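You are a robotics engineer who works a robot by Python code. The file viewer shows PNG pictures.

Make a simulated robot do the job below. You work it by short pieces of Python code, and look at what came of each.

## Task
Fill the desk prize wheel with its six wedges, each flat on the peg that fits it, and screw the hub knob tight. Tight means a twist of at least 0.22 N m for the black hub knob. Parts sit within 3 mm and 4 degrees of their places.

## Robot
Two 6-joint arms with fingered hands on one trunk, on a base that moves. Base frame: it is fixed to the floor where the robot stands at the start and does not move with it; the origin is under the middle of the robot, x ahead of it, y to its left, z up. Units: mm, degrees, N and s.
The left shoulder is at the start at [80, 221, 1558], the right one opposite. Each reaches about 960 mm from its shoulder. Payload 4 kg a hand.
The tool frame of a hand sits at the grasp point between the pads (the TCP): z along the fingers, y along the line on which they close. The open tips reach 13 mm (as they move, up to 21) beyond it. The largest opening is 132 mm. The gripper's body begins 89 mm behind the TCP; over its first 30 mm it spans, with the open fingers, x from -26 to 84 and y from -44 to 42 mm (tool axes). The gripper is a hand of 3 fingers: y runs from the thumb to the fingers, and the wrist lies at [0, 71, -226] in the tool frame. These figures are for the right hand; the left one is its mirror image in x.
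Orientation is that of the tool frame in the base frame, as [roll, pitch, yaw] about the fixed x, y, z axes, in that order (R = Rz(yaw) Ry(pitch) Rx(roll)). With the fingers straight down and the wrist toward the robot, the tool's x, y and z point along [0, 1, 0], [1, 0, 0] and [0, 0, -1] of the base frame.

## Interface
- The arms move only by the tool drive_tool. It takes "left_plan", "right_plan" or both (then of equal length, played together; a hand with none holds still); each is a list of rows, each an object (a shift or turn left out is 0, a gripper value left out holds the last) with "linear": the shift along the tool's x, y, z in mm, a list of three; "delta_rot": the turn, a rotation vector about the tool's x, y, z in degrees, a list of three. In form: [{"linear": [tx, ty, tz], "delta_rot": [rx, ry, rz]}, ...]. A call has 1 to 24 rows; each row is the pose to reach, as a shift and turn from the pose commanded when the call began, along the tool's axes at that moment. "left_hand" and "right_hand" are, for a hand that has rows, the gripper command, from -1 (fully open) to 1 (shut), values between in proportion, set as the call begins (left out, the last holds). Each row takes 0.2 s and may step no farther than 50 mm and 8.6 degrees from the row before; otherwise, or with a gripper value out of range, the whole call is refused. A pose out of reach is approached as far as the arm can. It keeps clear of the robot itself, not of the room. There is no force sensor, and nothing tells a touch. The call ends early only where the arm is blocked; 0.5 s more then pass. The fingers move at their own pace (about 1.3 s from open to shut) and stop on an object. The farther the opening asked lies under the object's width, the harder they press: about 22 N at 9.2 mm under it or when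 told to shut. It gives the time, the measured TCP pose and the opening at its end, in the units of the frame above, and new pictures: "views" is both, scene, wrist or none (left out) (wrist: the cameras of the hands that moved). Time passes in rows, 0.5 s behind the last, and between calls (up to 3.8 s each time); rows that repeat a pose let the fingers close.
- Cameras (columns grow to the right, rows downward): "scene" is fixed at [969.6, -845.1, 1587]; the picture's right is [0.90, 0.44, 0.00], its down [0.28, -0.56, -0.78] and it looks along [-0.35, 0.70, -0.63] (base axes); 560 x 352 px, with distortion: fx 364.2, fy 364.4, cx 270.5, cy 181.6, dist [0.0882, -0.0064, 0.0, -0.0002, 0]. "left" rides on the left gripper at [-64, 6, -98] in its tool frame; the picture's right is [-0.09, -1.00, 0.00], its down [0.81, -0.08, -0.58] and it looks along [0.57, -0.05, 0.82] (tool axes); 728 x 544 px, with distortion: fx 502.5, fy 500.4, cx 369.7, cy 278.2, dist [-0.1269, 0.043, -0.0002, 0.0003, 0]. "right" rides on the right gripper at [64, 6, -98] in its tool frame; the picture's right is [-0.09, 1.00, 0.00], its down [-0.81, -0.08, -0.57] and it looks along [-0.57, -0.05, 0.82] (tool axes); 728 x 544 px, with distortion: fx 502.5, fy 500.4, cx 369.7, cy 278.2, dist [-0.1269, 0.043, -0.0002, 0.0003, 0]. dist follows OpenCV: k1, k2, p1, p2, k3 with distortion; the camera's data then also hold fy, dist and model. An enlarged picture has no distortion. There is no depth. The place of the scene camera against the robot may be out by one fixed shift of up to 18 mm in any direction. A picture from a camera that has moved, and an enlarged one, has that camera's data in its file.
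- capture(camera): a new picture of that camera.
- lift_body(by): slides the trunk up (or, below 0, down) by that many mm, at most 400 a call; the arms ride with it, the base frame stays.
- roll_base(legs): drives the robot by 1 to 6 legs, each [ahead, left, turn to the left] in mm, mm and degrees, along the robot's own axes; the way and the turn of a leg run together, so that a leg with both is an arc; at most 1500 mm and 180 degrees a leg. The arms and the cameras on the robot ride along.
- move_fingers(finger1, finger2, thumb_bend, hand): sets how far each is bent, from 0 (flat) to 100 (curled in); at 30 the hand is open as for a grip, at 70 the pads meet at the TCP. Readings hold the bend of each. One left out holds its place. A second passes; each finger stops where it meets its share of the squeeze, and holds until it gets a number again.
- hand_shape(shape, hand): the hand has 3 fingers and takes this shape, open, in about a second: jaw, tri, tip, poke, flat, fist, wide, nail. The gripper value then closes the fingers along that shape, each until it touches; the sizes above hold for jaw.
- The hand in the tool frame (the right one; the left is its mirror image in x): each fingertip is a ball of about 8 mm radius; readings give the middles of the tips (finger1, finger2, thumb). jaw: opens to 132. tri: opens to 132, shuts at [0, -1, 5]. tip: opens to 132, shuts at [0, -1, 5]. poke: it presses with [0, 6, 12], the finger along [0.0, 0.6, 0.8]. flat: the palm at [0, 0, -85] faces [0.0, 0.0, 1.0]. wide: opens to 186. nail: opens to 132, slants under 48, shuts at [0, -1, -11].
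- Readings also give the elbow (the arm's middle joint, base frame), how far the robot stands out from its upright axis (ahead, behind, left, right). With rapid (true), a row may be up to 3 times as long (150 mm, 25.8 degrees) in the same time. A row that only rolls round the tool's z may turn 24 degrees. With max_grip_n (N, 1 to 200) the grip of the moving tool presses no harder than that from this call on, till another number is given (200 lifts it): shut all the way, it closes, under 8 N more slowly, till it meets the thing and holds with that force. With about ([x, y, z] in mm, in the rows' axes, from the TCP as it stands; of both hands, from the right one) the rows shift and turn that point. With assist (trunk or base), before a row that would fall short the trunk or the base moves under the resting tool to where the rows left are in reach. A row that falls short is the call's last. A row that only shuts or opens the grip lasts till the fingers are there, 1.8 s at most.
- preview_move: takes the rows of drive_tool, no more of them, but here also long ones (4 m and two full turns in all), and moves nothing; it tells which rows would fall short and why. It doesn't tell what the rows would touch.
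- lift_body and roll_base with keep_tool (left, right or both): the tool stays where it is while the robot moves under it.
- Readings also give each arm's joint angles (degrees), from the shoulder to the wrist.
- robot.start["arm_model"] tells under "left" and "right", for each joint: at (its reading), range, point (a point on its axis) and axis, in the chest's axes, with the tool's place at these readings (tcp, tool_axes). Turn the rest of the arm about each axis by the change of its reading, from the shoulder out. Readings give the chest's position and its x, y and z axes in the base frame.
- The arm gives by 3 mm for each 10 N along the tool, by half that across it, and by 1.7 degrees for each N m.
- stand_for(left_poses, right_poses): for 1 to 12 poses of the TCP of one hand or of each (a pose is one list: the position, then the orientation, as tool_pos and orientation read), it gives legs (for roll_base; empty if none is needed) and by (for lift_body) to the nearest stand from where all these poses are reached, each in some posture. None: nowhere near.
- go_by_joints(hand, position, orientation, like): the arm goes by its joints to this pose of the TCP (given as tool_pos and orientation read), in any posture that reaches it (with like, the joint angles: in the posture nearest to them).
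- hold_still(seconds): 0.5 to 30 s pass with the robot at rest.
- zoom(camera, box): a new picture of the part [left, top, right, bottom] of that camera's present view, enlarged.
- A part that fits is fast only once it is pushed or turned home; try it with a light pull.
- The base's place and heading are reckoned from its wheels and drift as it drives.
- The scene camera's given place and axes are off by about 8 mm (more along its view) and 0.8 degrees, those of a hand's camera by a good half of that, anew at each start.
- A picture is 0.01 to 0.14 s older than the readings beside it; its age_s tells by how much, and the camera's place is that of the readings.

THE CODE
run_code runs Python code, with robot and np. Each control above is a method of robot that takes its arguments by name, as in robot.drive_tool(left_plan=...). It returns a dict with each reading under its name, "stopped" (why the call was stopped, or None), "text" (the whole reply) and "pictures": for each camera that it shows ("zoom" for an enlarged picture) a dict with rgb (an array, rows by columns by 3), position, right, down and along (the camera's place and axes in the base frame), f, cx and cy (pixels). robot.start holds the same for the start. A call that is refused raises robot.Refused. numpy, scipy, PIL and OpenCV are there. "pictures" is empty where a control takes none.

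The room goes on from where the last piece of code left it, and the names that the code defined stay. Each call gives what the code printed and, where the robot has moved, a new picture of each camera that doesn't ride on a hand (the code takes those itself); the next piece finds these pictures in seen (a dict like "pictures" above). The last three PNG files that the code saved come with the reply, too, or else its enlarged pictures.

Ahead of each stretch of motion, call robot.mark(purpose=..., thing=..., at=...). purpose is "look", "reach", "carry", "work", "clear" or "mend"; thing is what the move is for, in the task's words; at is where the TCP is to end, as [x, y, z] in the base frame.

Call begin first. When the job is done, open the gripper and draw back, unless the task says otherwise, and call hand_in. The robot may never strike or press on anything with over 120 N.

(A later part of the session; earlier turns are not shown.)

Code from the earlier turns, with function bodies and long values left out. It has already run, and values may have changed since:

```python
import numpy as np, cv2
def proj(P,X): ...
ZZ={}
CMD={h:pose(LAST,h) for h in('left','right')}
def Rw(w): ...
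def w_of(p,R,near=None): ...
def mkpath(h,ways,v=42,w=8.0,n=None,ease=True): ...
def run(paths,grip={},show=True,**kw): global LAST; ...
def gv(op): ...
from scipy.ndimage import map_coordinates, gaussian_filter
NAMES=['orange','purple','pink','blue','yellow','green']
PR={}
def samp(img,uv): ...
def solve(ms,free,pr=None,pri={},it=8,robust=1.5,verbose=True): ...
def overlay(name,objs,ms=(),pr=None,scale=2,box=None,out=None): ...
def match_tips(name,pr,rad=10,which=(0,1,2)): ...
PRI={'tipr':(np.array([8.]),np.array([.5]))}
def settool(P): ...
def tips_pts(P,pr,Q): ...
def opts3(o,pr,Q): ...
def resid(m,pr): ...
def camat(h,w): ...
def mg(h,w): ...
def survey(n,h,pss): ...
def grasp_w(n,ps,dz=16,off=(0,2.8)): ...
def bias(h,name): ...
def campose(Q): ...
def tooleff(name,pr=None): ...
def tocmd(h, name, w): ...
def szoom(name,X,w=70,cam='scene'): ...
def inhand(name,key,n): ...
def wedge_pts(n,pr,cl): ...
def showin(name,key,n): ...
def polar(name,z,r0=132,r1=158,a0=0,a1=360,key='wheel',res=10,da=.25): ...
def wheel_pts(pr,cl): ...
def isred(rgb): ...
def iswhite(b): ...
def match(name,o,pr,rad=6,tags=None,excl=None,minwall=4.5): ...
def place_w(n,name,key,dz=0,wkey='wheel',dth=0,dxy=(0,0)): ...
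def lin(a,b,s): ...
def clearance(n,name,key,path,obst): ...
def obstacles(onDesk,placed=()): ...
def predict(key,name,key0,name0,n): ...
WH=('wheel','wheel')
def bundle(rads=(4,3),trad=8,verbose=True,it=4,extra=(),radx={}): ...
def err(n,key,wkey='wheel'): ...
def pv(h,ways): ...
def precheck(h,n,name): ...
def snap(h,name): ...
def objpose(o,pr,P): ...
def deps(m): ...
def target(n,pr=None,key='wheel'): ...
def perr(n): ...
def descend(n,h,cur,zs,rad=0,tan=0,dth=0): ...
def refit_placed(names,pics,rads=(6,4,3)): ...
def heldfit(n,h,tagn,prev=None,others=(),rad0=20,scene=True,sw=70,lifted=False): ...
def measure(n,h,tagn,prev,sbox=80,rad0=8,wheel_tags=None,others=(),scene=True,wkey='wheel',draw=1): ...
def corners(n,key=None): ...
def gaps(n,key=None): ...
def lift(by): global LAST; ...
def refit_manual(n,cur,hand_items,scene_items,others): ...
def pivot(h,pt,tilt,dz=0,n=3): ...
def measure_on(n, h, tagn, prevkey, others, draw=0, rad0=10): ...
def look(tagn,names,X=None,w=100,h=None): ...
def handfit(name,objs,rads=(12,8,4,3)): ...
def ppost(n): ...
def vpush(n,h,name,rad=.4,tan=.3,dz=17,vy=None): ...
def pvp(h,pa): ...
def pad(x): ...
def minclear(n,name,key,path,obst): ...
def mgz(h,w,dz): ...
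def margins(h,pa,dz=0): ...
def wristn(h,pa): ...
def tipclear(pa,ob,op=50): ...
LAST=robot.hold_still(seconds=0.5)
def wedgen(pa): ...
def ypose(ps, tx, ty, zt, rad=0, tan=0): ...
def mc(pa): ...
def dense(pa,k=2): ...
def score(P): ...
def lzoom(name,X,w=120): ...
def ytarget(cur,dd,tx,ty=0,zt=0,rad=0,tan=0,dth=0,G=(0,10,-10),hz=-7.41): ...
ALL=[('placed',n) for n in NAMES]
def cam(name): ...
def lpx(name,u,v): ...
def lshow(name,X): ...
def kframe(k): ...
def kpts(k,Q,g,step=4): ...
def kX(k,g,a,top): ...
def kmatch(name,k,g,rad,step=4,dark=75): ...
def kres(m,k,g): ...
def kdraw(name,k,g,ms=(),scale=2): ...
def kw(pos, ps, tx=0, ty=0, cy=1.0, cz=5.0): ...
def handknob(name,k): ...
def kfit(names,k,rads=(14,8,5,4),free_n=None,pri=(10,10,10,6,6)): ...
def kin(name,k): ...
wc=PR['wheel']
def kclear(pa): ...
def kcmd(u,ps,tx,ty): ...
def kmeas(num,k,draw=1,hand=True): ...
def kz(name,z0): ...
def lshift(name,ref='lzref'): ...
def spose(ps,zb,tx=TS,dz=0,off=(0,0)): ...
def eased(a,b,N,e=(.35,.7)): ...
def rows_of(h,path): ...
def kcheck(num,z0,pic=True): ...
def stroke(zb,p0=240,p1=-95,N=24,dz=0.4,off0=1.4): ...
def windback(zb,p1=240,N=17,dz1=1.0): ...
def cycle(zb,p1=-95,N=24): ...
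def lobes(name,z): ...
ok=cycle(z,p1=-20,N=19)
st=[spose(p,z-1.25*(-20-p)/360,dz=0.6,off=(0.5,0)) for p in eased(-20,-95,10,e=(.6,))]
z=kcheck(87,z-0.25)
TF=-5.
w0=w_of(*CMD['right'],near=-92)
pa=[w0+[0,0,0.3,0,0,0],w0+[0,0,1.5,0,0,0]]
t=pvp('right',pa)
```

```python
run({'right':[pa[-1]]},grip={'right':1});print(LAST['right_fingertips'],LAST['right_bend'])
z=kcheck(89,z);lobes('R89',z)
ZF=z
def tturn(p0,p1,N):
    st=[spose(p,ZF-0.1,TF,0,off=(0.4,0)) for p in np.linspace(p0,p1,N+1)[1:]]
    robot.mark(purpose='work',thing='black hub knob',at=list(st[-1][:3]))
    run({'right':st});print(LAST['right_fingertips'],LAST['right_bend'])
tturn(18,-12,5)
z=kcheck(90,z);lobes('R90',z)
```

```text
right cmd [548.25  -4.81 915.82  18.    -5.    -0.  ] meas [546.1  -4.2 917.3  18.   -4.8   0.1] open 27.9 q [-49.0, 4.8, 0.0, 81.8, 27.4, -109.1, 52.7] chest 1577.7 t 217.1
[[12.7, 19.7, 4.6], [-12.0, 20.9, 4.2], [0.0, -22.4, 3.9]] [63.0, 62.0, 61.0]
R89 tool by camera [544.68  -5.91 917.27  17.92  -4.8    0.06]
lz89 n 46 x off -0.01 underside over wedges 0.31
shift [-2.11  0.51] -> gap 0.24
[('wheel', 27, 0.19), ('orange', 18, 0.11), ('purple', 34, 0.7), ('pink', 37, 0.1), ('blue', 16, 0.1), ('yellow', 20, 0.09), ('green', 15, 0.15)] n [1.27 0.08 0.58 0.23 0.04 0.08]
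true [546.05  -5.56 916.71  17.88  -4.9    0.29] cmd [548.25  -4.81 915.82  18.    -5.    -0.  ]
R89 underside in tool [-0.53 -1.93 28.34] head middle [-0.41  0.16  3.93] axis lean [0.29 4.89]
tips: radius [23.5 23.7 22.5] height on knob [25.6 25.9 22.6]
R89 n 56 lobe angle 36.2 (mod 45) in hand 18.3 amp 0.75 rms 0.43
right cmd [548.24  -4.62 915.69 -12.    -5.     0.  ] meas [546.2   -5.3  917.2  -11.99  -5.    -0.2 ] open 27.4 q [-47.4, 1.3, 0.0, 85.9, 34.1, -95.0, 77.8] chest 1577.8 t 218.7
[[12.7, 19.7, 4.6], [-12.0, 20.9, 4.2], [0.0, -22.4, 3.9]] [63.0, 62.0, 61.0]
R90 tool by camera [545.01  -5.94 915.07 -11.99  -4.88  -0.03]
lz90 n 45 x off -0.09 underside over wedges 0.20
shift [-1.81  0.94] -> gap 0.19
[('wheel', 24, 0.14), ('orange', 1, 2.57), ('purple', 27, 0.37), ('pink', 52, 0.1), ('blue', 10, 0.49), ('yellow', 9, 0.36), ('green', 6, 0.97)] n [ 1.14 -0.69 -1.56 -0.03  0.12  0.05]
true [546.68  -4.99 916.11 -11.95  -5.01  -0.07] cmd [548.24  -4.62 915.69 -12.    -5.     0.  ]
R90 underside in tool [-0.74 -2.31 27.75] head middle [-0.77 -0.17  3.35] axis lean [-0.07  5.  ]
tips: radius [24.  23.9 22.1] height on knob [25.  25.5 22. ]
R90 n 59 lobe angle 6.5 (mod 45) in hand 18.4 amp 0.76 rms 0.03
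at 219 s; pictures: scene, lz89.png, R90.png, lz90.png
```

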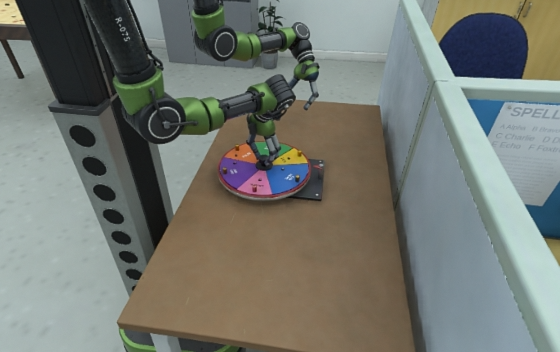

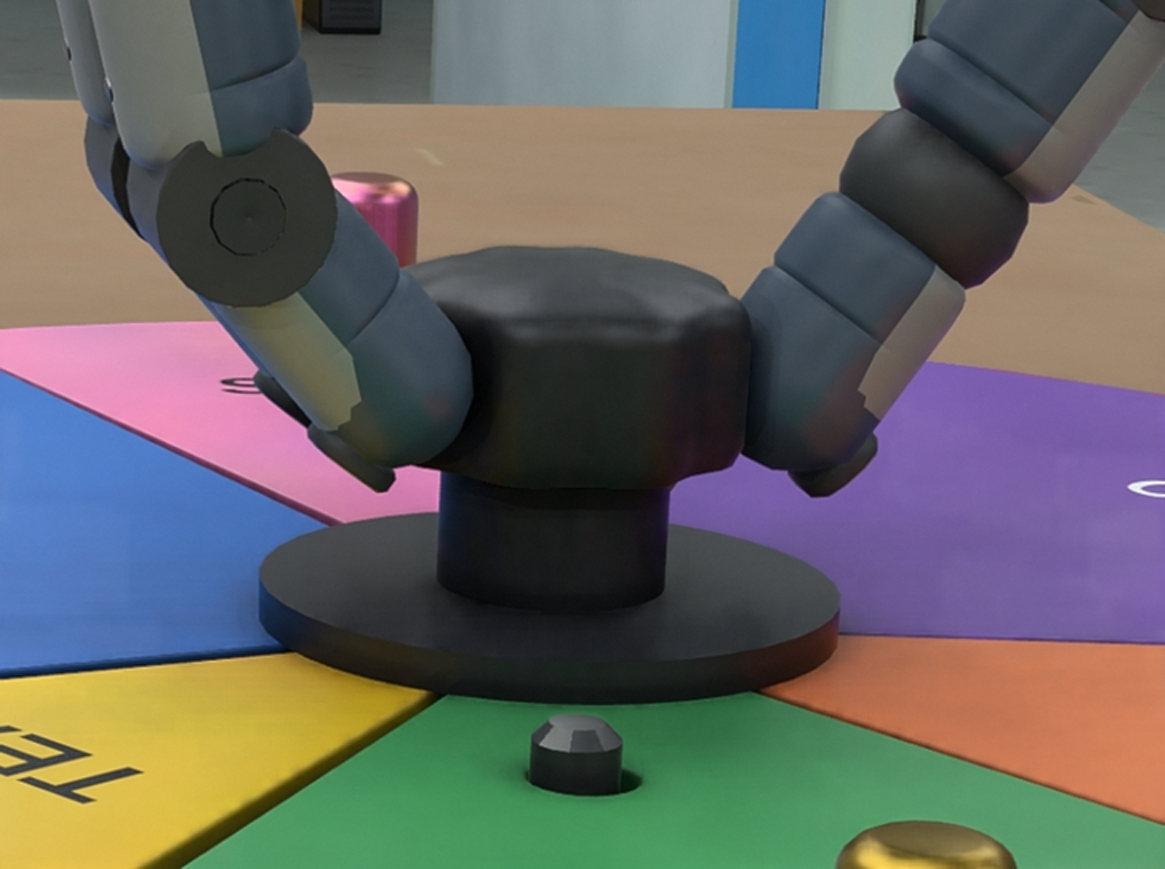

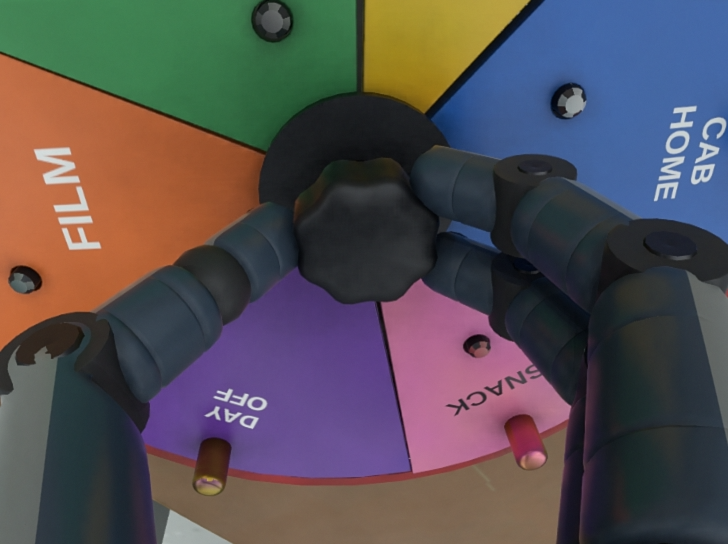

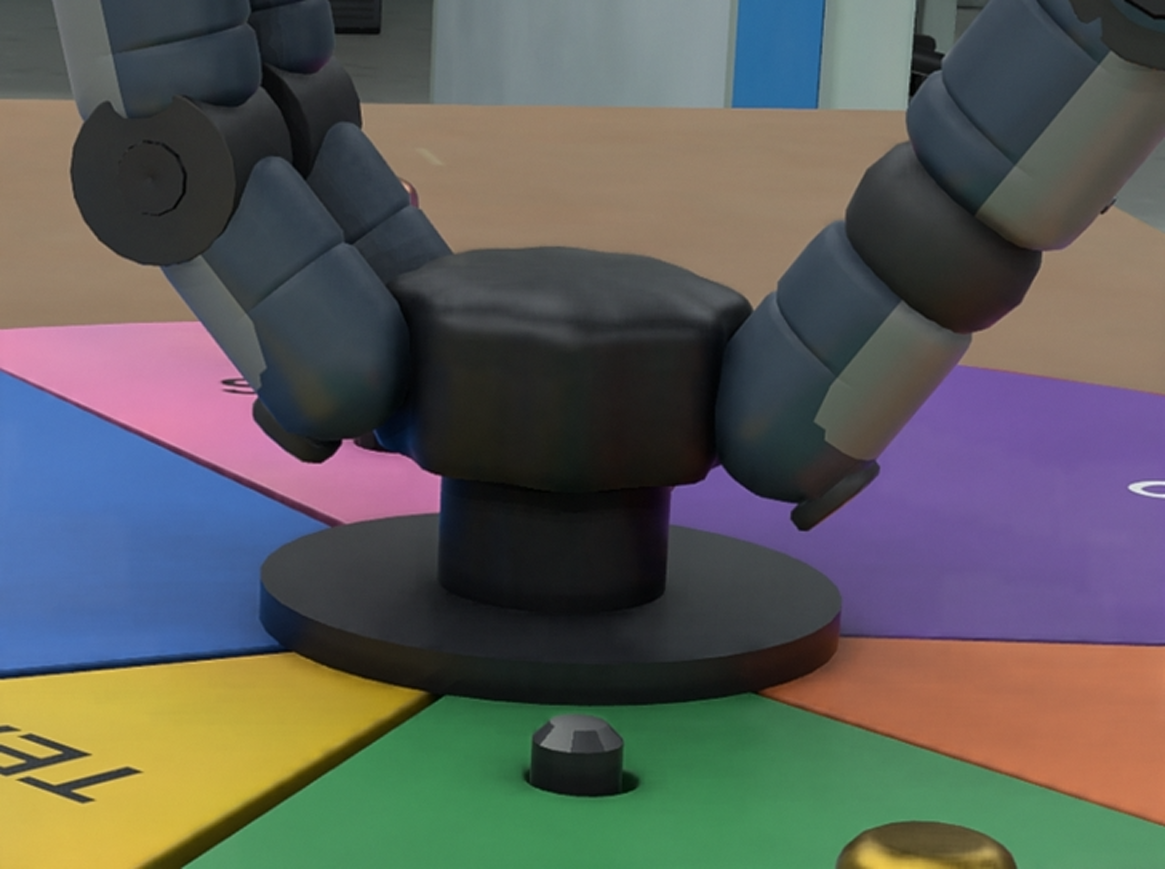

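```python
OLD={n:PR['p_'+n].copy() for n in NAMES}
def allfit(num,pics=None):
    sn='s%d'%num;szoom(sn,np.r_[wc[:3]],100);rn='R%d'%num
    for rad in (8,6,4,3,3):
        ms=[match(sn,x,PR,rad,('top','post')) for x in ALL]+[match(rn,x,PR,rad*1.5,('top','post')) for x in ALL]+[match(rn,WH,PR,rad,None)]
        for m in ms:m['sig']*=max(rad/3,1)
        solve(ms,['p_'+n for n in NAMES]+['n_'+rn],pri=PRI,verbose=False)
    print([(m['name'],m['o'][1],len(m['uv']),round(float(np.median(np.abs(resid(m,PR)))*m['sig']),2) if len(m['uv']) else None) for m in ms])
    for n in NAMES:perr(n)
    print('true',w_of(*tooleff(rn)).round(2));overlay(sn,ALL,[])
allfit(90)
```

```text
[('s90', 'orange', 26, 0.11), ('s90', 'purple', 61, 0.36), ('s90', 'pink', 78, 0.13), ('s90', 'blue', 36, 0.14), ('s90', 'yellow', 58, 0.08), ('s90', 'green', 21, 0.1), ('R90', 'orange', 13, 1.52), ('R90', 'purple', 27, 0.1), ('R90', 'pink', 52, 0.13), ('R90', 'blue', 10, 0.2), ('R90', 'yellow', 9, 0.06), ('R90', 'green', 7, 0.04), ('R90', 'wheel', 24, 0.14)]
orange hole err (radial,tang,z) [ 1.56 -4.53  0.  ] yaw -1.97 tilt [0. 0.] | tip [ 0.45 -1.52  0.  ] c1 [-1.37 -5.25  0.  ] mid [ 0.64 -5.73  0.  ] c9 [ 2.66 -5.32  0.  ]
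purple hole err (radial,tang,z) [ 0.23 -1.36  0.  ] yaw 0.61 tilt [0. 0.] | tip [-0.07 -2.11  0.  ] c1 [ 0.7  -1.09  0.  ] mid [-0.2  -0.79  0.  ] c9 [-1.1  -1.09  0.  ]
pink hole err (radial,tang,z) [ 0.53 -0.64  0.  ] yaw 0.22 tilt [0. 0.] | tip [ 0.57 -0.86  0.  ] c1 [ 0.75 -0.43  0.  ] mid [ 0.55 -0.39  0.  ] c9 [ 0.35 -0.43  0.  ]
blue hole err (radial,tang,z) [ 0.43 -0.53  0.  ] yaw -0.75 tilt [0. 0.] | tip [0.01 0.06 0.  ] c1 [-1.07 -1.1   0.  ] mid [ 0.17 -1.59  0.  ] c9 [ 1.41 -1.12  0.  ]
yellow hole err (radial,tang,z) [ 0.75 -0.01  0.  ] yaw -0.43 tilt [0. 0.] | tip [0.7  0.51 0.  ] c1 [ 0.39 -0.34  0.  ] mid [ 0.74 -0.4   0.  ] c9 [ 1.1  -0.34  0.  ]
green hole err (radial,tang,z) [-0.17  0.24  0.  ] yaw 0.78 tilt [0. 0.] | tip [-0.13 -0.2   0.  ] c1 [0.75 1.19 0.  ] mid [-0.27  1.48  0.  ] c9 [-1.29  1.18  0.  ]
true [547.06  -4.68 916.24 -12.15  -4.96  -0.09]
at 219 s; pictures: s90.png, ov_s90.png
```

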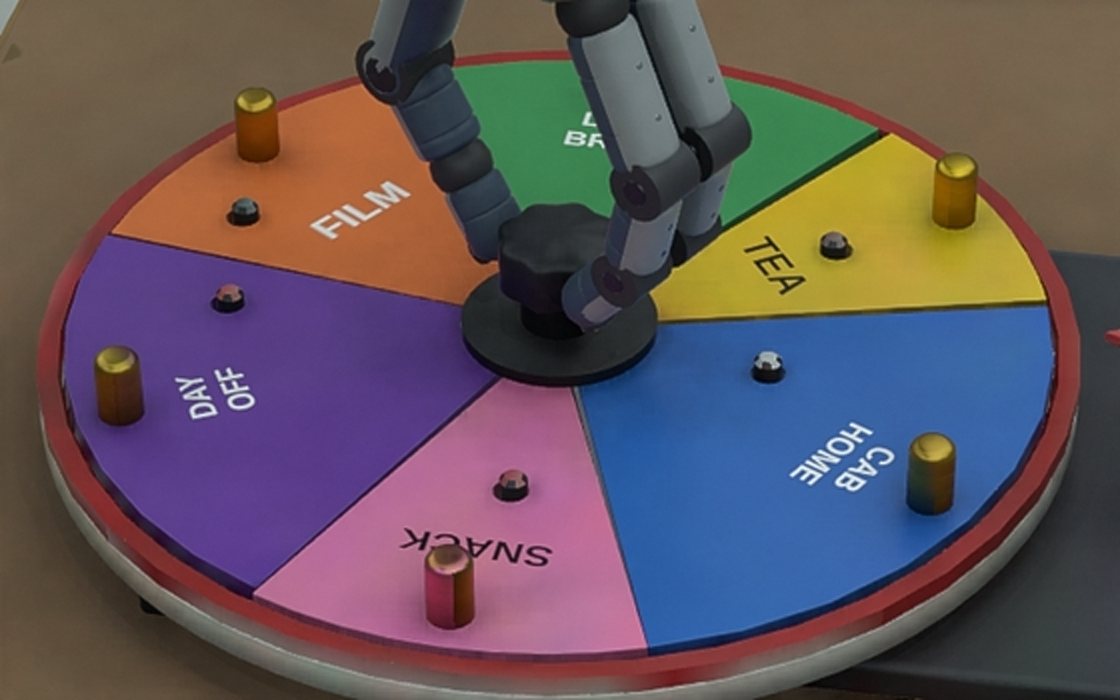

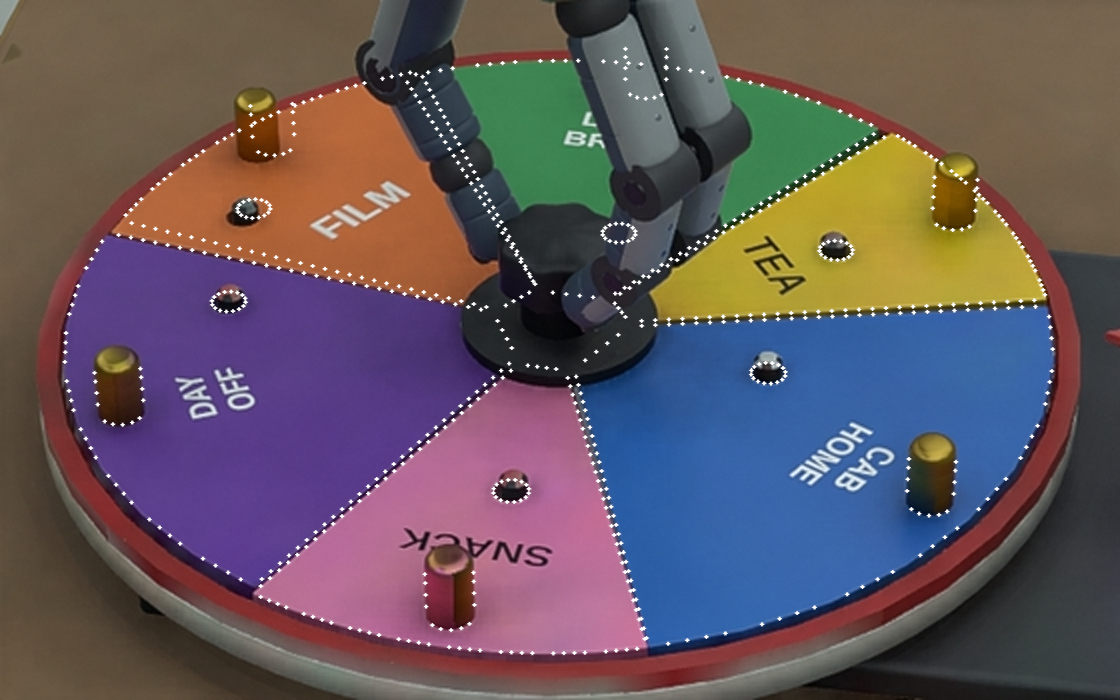

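```python
PR['p_orange']=OLD['orange'].copy();PR['p_purple']=OLD['purple'].copy()
tturn(-12,-36,4)
z=kcheck(91,z);lobes('R91',z)
```

```text
right cmd [548.3   -4.48 915.69 -36.    -5.    -0.  ] meas [546.6  -5.  917.2 -35.4  -5.   -0. ] open 27.3 q [-47.2, -1.9, 0.0, 89.4, 34.9, -81.9, 97.1] chest 1577.7 t 220.1
[[12.7, 19.7, 4.6], [-12.0, 20.9, 4.2], [0.0, -22.4, 3.9]] [63.0, 62.0, 61.0]
R91 tool by camera [545.88  -4.8  917.35 -35.41  -4.84  -0.01]
lz91 n 43 x off 0.09 underside over wedges 0.05
shift [-3.52  1.81] -> gap 0.17
[('wheel', 28, 0.2), ('orange', 0, None), ('purple', 39, 0.43), ('pink', 29, 0.06), ('blue', 0, None), ('yellow', 12, 1.06), ('green', 13, 0.1)] n [ 0.66 -1.05 -0.1   0.05 -0.01  0.26]
true [547.1   -4.51 916.84 -35.62  -4.99   0.05] cmd [548.3   -4.48 915.69 -36.    -5.    -0.  ]
R91 underside in tool [-1.33 -2.12 28.52] head middle [-1.3   0.01  4.11] axis lean [0.05 4.98]
tips: radius [24.1 23.4 22.4] height on knob [25.7 26.2 22.8]
R91 n 59 lobe angle 30.3 (mod 45) in hand 20.9 amp 0.77 rms 0.02
at 220 s; pictures: scene, R91.png, lz91.png
```

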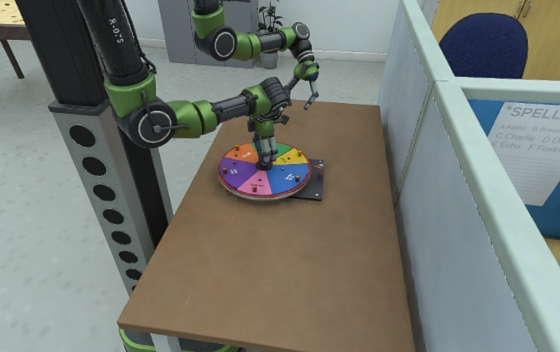

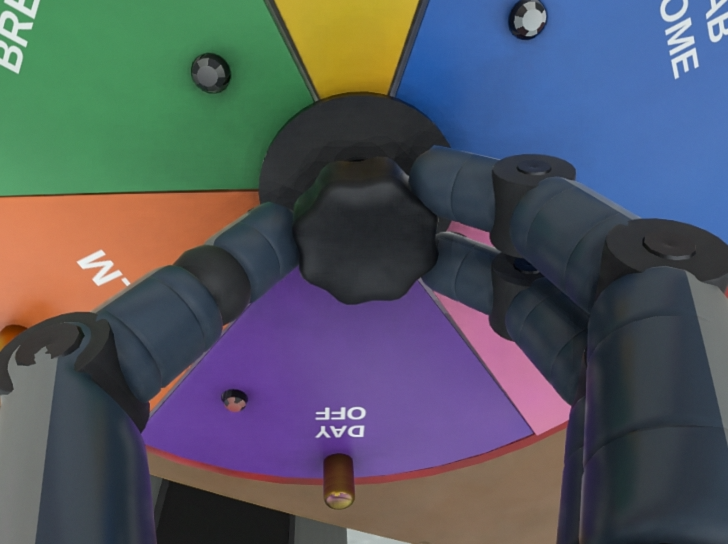

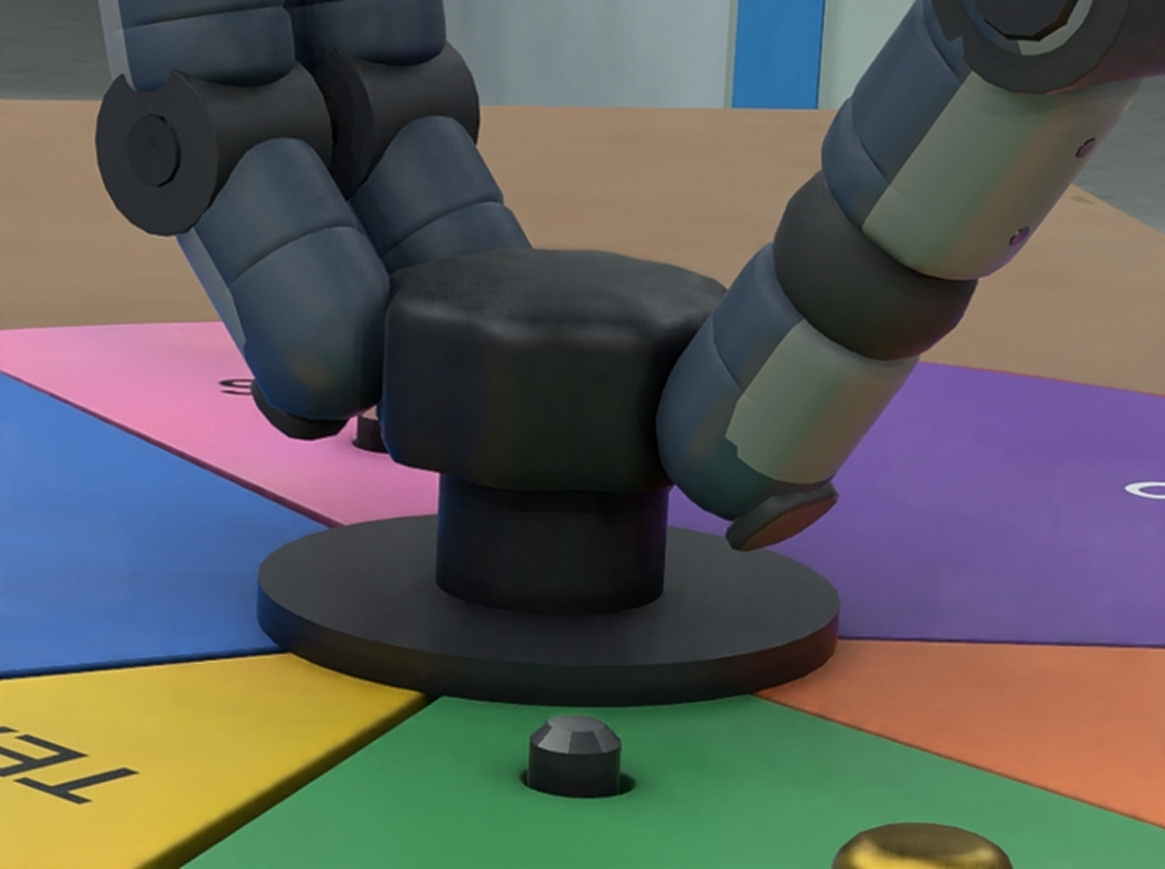

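```python
tturn(-36,-48,3)
z=kcheck(92,z);lobes('R92',z);print(LAST['right_orientation'])
```

```text
right cmd [548.36  -4.43 915.69 -48.    -5.    -0.  ] meas [546.8  -3.5 916.2 -47.2  -4.9  -0.1] open 27.1 q [-47.7, -3.4, 0.0, 91.0, 33.2, -75.1, 107.5] chest 1577.8 t 221.6
[[11.1, 19.3, 5.3], [-12.0, 20.9, 4.2], [0.0, -22.4, 3.9]] [63.0, 62.0, 61.0]
R92 tool by camera [546.89  -4.41 916.88 -47.2   -4.86   0.06]
lz92 n 41 x off -0.23 underside over wedges 0.25
shift [-1.07  0.21] -> gap 0.13
[('wheel', 27, 0.35), ('orange', 25, 1.07), ('purple', 35, 0.25), ('pink', 2, 3.84), ('blue', 0, None), ('yellow', 12, 1.5), ('green', 21, 0.64)] n [-0.24 -0.7  -1.21  0.08  0.4  -0.17]
true [548.32  -3.97 917.43 -46.83  -5.09   0.09] cmd [548.36  -4.43 915.69 -48.    -5.    -0.  ]
R92 underside in tool [-2.5  -2.42 29.13] head middle [-2.47 -0.25  4.72] axis lean [0.09 5.09]
tips: radius [23.8 23.1 22.3] height on knob [25.7 26.9 23.4]
R92 n 64 lobe angle 24.5 (mod 45) in hand 26.4 amp 0.79 rms 0.03
[175.1, 0.1, 42.8]
at 222 s; pictures: scene, R92.png, lz92.png
```

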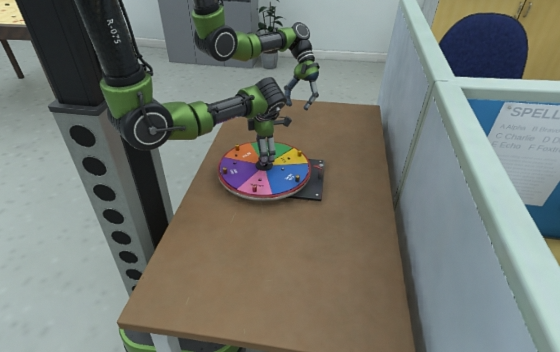

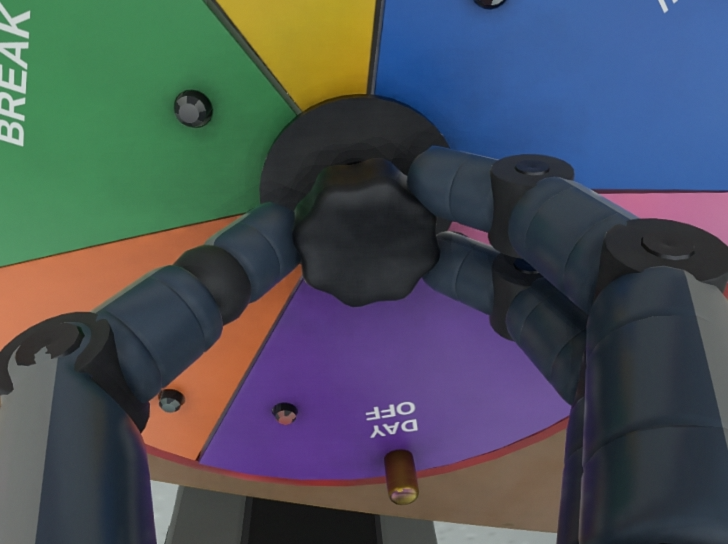

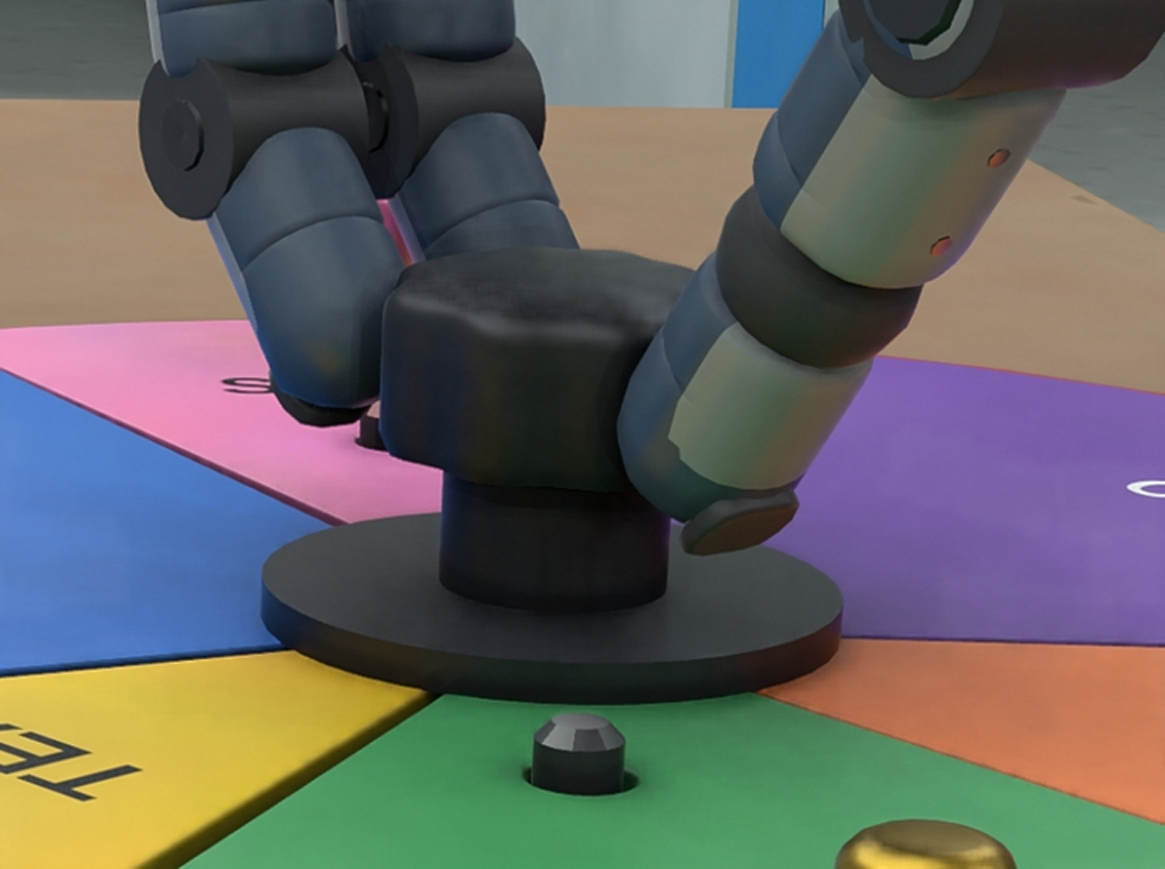

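```python
tturn(-48,-60,3)
z=kcheck(93,z);lobes('R93',z);print(LAST['right_orientation'])
```

```text
right cmd [548.42  -4.38 915.69 -60.    -5.     0.  ] meas [548.3  -2.2 917.6 -59.1  -4.6  -0.1] open 26.7 q [-48.1, -4.8, 0.0, 92.5, 30.5, -68.5, 118.6] chest 1577.7 t 222.7
[[12.4, 17.0, 5.2], [-11.6, 22.1, 4.9], [0.0, -22.4, 3.9]] [65.0, 62.0, 61.0]
R93 tool by camera [548.82  -3.07 917.05 -59.17  -4.64  -0.01]
lz93 n 43 x off -0.46 underside over wedges 0.47
shift [ 0.48 -1.76] -> gap 0.06
[('wheel', 25, 0.19), ('orange', 30, 0.98), ('purple', 28, 0.23), ('pink', 6, 0.32), ('blue', 14, 0.24), ('yellow', 20, 0.71), ('green', 11, 2.02)] n [ 0.55  0.06  1.1   0.04  0.28 -0.15]
true [548.78  -4.39 916.22 -58.89  -4.78  -0.01] cmd [548.42  -4.38 915.69 -60.    -5.     0.  ]
R93 underside in tool [-2.55 -2.26 28.01] head middle [-2.55 -0.21  3.59] axis lean [-0.01  4.77]
tips: radius [22.9 24.1 22.2] height on knob [24.3 25.1 22.3]
R93 n 62 lobe angle 23.0 (mod 45) in hand 36.9 amp 0.83 rms 0.29
[175.4, 0.1, 30.9]
at 223 s; pictures: scene, R93.png, lz93.png
```

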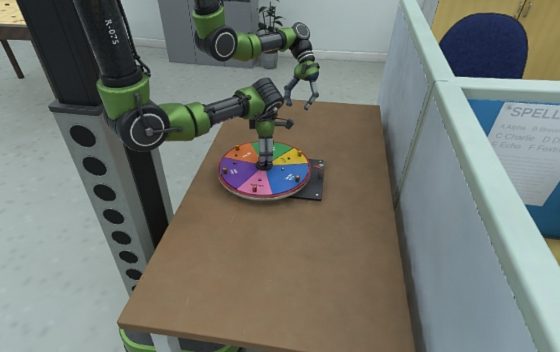

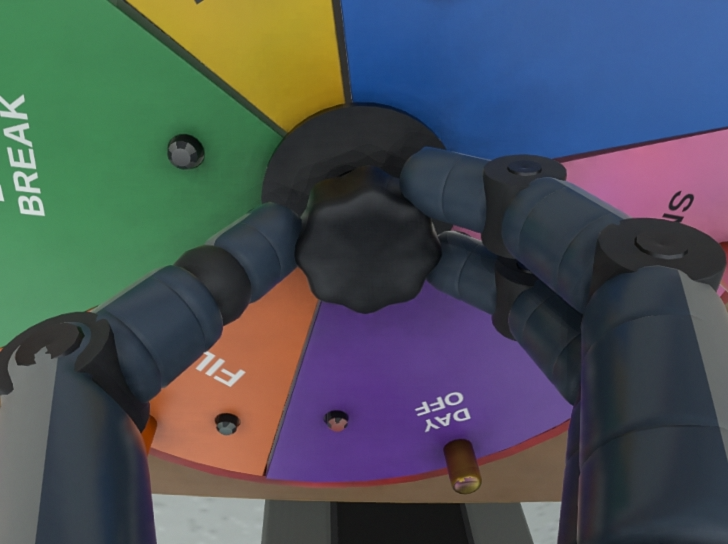

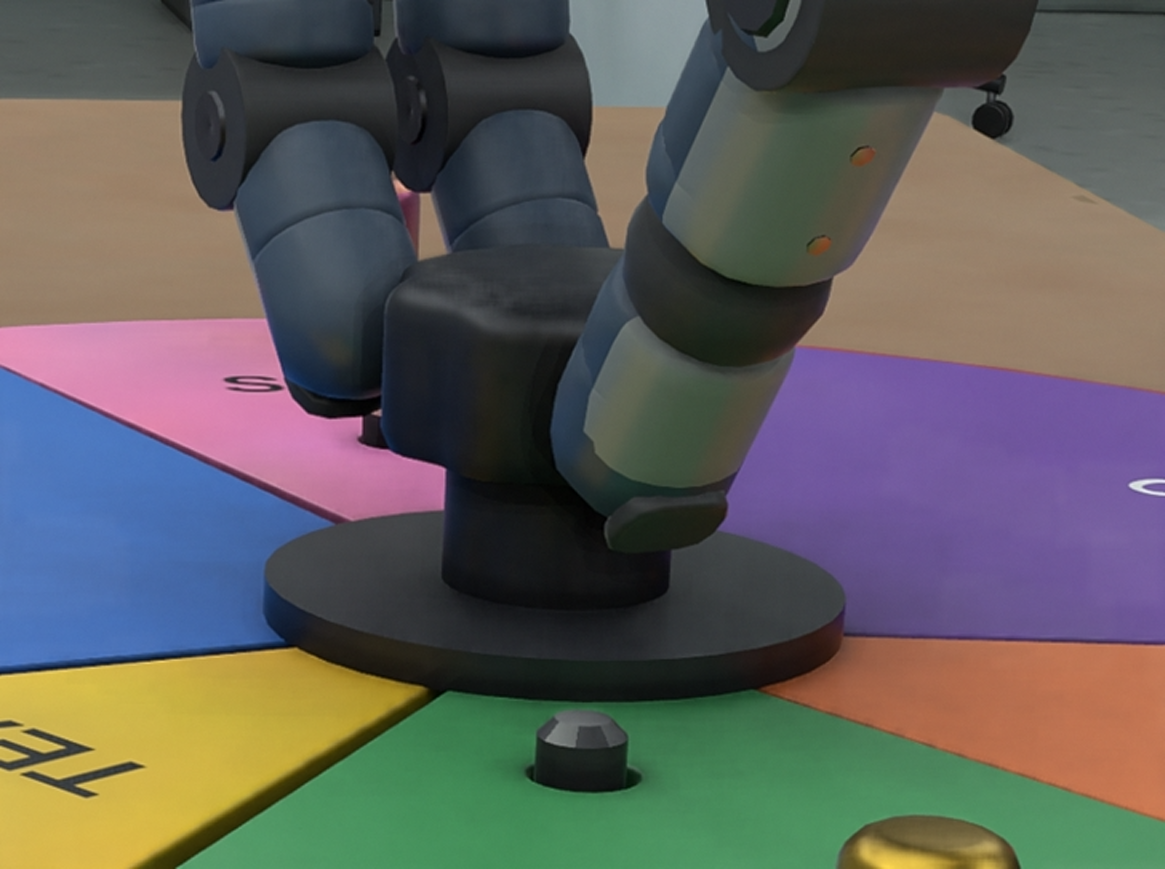

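```python
w0=w_of(*CMD['right'],near=-60)
s1=w0+[0,0,0.3,0,0,0];s2=w0+[0,0,3,0,0,0];away=np.array([680,-215,975,-55,0,0.])
save=CMD['right'];CMD['right']=(s2[:3],Rw(s2));rest=mkpath('right',[w0+[0,0,32,0,2,0],w0+[35,-50,56,1,4,0],away],v=36,w=8);CMD['right']=save
pa=[s1,s2]+rest;t=pvp('right',pa);print(len(pa),t,margins('right',pa).min())
for x in pa:print(x.round(1))
if 'every row' in t:
    robot.mark(purpose='clear',thing='black hub knob',at=list(away[:3]))
    run({'right':pa},grip={'right':gv(75)})
    szoom('s94',np.r_[wc[:3]],100)
    refit_placed(NAMES,['s94'],rads=(8,6,4,3,3));overlay('s94',ALL,[])
    lzoom('lz94',[wc[0],wc[1],908],130);kz('lz94',z);print(lshift('lz94'));lzoom('lzw94',[546.6,-5.8,890],300)
```

```text
11 every row is in reach 9.4
[548.4  -4.4 916.  -60.   -5.    0. ]
[548.4  -4.4 918.7 -60.   -5.    0. ]
[548.4  -4.4 938.  -60.   -3.7   0. ]
[559.6 -20.  962.8 -59.7  -1.8   0. ]
[579.1 -47.9 971.  -59.1  -1.1   0. ]
[598.4 -77.3 972.7 -58.5  -0.7   0. ]
[ 617.2 -107.1  973.7  -57.8   -0.4    0. ]
[ 635.5 -137.1  974.4  -57.1   -0.2    0. ]
[ 653.4 -167.4  974.8  -56.3   -0.1    0. ]
[ 670.7 -198.   975.   -55.5   -0.     0. ]
[ 680. -215.  975.  -55.   -0.    0.]
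right cmd [ 680. -215.  975.  -55.    0.    0.] meas [ 677.6 -213.8  977.2  -54.9   -0.1   -0. ] open 74.8 q [-0.8, -12.7, 0.0, 109.0, 39.7, -105.2, 81.3] chest 1577.1 t 227.3
[('s94', 18)] orange hole err (radial,tang,z) [ 0.19 -0.25  0.  ] yaw 1.08 tilt [0. 0.] | tip [ 0.84 -1.89  0.  ] c1 [1.79 0.19 0.  ] mid [0.68 0.42 0.  ] c9 [-0.43  0.17  0.  ]
[('s94', 62)] purple hole err (radial,tang,z) [-0.08 -1.89  0.  ] yaw 0.61 tilt [0. 0.] | tip [-0.39 -2.64  0.  ] c1 [ 0.39 -1.62  0.  ] mid [-0.51 -1.32  0.  ] c9 [-1.41 -1.63  0.  ]
[('s94', 56)] pink hole err (radial,tang,z) [ 0.75 -0.81  0.  ] yaw 0.65 tilt [0. 0.] | tip [ 0.87 -1.44  0.  ] c1 [ 1.39 -0.17  0.  ] mid [ 0.79 -0.05  0.  ] c9 [ 0.19 -0.18  0.  ]
[('s94', 27)] blue hole err (radial,tang,z) [ 0.33 -0.55  0.  ] yaw -0.59 tilt [0. 0.] | tip [ 0.  -0.1  0. ] c1 [-0.84 -1.    0.  ] mid [ 0.13 -1.38  0.  ] c9 [ 1.09 -1.01  0.  ]
[('s94', 11)] yellow hole err (radial,tang,z) [ -0.   -10.91   0.  ] yaw -7.22 tilt [0. 0.] | tip [-0.2  -2.12  0.  ] c1 [ -6.28 -16.03   0.  ] mid [ -0.41 -17.43   0.  ] c9 [  5.58 -16.77   0.  ]
[('s94', 0)] green hole err (radial,tang,z) [-0.17  0.24  0.  ] yaw 0.78 tilt [0. 0.] | tip [-0.13 -0.2   0.  ] c1 [0.75 1.19 0.  ] mid [-0.27  1.48  0.  ] c9 [-1.29  1.18  0.  ]
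lz94 n 46 x off -0.21 underside over wedges 0.11
[-1.35  1.82]
at 227 s; pictures: scene, ov_s94.png, lz94.png, lzw94.png
```

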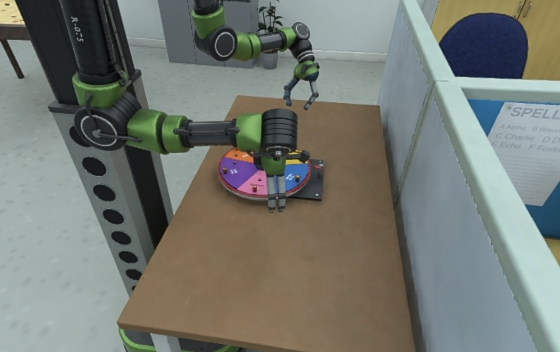

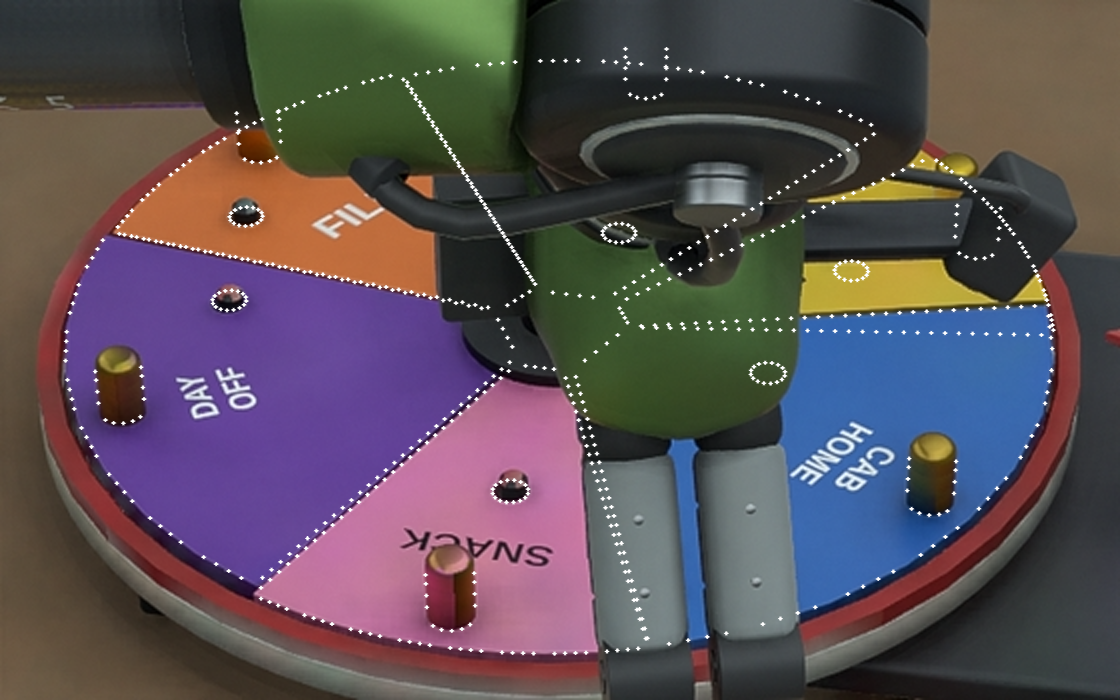

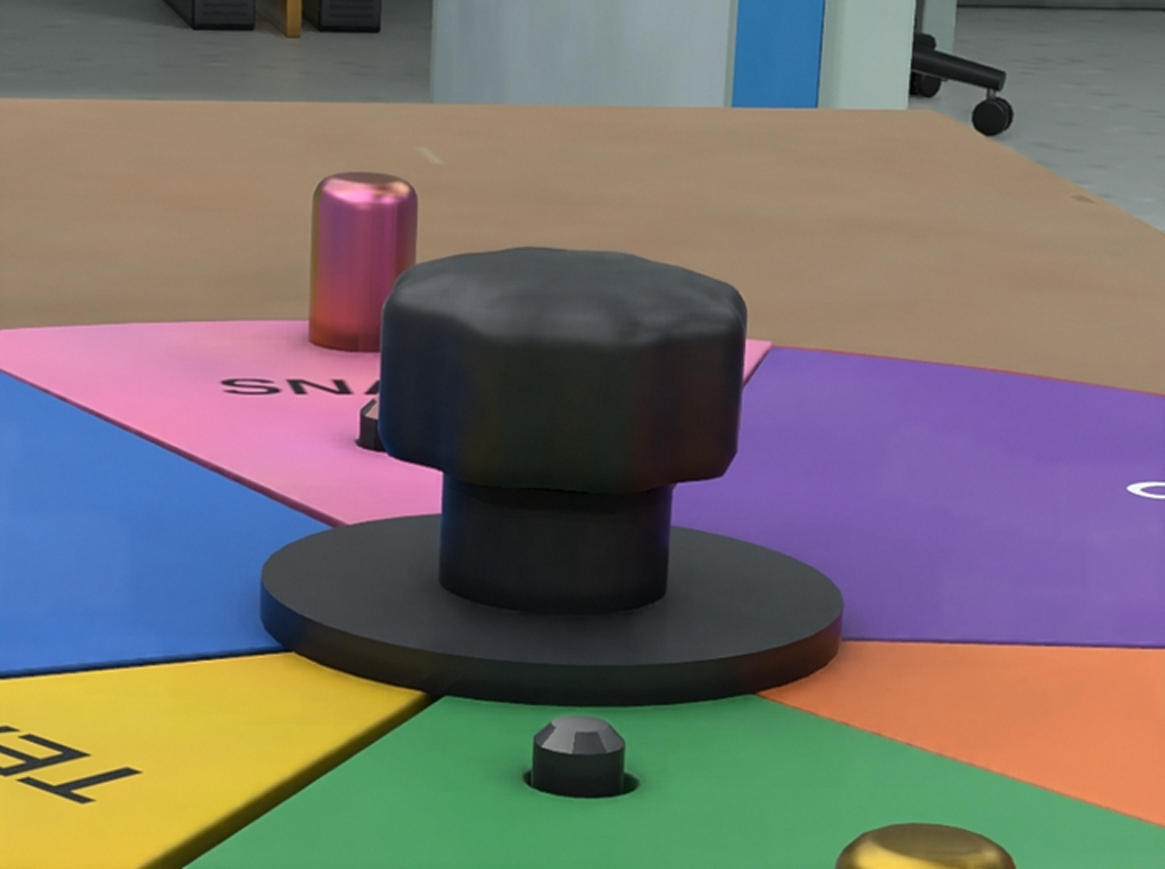

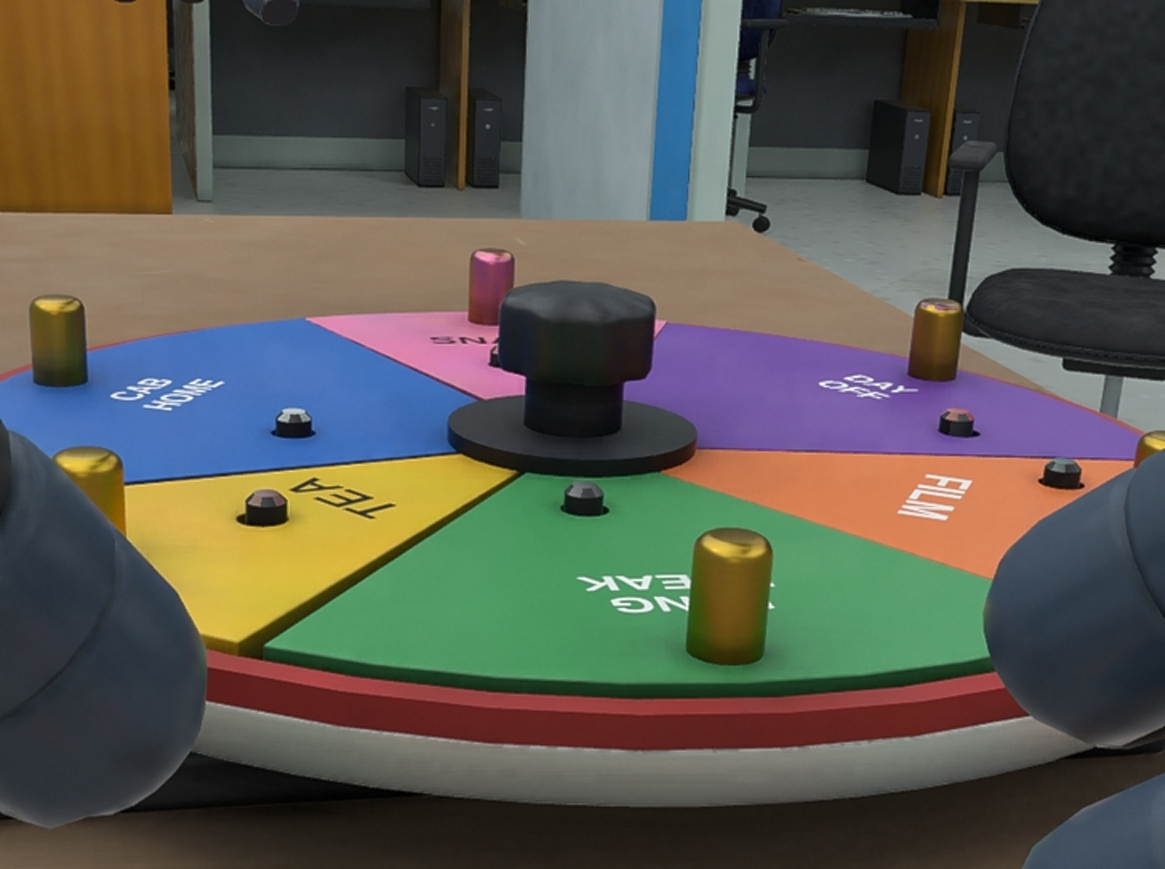

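```python
PR['p_yellow']=OLD['yellow'].copy();PR['p_green']=OLD['green'].copy()
snap('right','R95')
PR['n_lzw94']=PR['n_lzw'].copy();PRI['n_lzw94']=(PR['n_lzw'].copy(),np.r_[[1.5]*3,[.15]*3])
ZZ['lzw94'].update({k_:ZZ['lzw'][k_] for k_ in('position','right','down','along')})
pics=['R95','R93','lzw94']
for rad in (8,6,4,3,3):
    ms=[match(p_,x,PR,rad,('top','post')) for p_ in pics for x in ALL]+[match(p_,WH,PR,rad,None) for p_ in pics]+[match('s94',('placed',n),PR,min(rad,4),('top','post')) for n in('purple','pink','blue')]
    for m in ms:m['sig']*=max(rad/3,1)
    solve(ms,['p_'+n for n in NAMES]+['n_'+p_ for p_ in pics],pri=PRI,verbose=False)
print([(m['name'],m['o'][1],len(m['uv']),round(float(np.median(np.abs(resid(m,PR)))*m['sig']),2)) for m in ms if len(m['uv'])])
for n in NAMES:perr(n);print('   apex offset %.2f'%np.linalg.norm(PR['p_'+n][:2]-wc[:2]))
overlay('R95',ALL+[WH],ms);overlay('R93',ALL+[WH],ms);overlay('lzw94',ALL+[WH],ms)
```

```text
R95 tool by camera [ 676.68 -213.83  975.16  -55.08   -0.03    0.12]
[('R95', 'pink', 30, 0.11), ('R95', 'blue', 14, 0.21), ('R93', 'orange', 31, 0.13), ('R93', 'purple', 32, 0.11), ('R93', 'pink', 7, 0.16), ('R93', 'blue', 14, 0.06), ('R93', 'yellow', 20, 0.08), ('R93', 'green', 6, 0.89), ('lzw94', 'orange', 23, 0.08), ('lzw94', 'purple', 40, 0.32), ('lzw94', 'pink', 20, 0.1), ('lzw94', 'blue', 37, 0.29), ('lzw94', 'yellow', 45, 0.08), ('lzw94', 'green', 88, 0.13), ('R95', 'wheel', 14, 0.52), ('R93', 'wheel', 28, 0.21), ('lzw94', 'wheel', 21, 0.22), ('s94', 'purple', 62, 0.32), ('s94', 'pink', 56, 0.19), ('s94', 'blue', 28, 0.21)]
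orange hole err (radial,tang,z) [ 0.65 -1.48  0.  ] yaw 0.84 tilt [0. 0.] | tip [ 1.15 -2.75  0.  ] c1 [ 1.89 -1.15  0.  ] mid [ 1.03 -0.96  0.  ] c9 [ 0.17 -1.16  0.  ]
   apex offset 3.19
purple hole err (radial,tang,z) [-0.05 -1.77  0.  ] yaw 0.82 tilt [0. 0.] | tip [-0.46 -2.79  0.  ] c1 [ 0.59 -1.4   0.  ] mid [-0.64 -1.    0.  ] c9 [-1.85 -1.42  0.  ]
   apex offset 3.08
pink hole err (radial,tang,z) [ 0.42 -0.72  0.  ] yaw 0.61 tilt [0. 0.] | tip [ 0.54 -1.31  0.  ] c1 [ 1.02 -0.12  0.  ] mid [ 0.46 -0.02  0.  ] c9 [-0.1  -0.13  0.  ]
   apex offset 1.58
blue hole err (radial,tang,z) [ 0.31 -0.6   0.  ] yaw -0.73 tilt [0. 0.] | tip [-0.09 -0.03  0.  ] c1 [-1.13 -1.15  0.  ] mid [ 0.06 -1.63  0.  ] c9 [ 1.27 -1.17  0.  ]
   apex offset 0.18
yellow hole err (radial,tang,z) [1.41 0.57 0.  ] yaw -0.33 tilt [0. 0.] | tip [1.38 0.96 0.  ] c1 [1.14 0.32 0.  ] mid [1.41 0.28 0.  ] c9 [1.68 0.32 0.  ]
   apex offset 1.77
green hole err (radial,tang,z) [1.53 0.05 0.  ] yaw 0.95 tilt [0. 0.] | tip [ 1.58 -0.5   0.  ] c1 [2.64 1.2  0.  ] mid [1.4  1.55 0.  ] c9 [0.17 1.18 0.  ]
   apex offset 1.62
at 227 s; pictures: ov_R95.png, ov_R93.png, ov_lzw94.png
```

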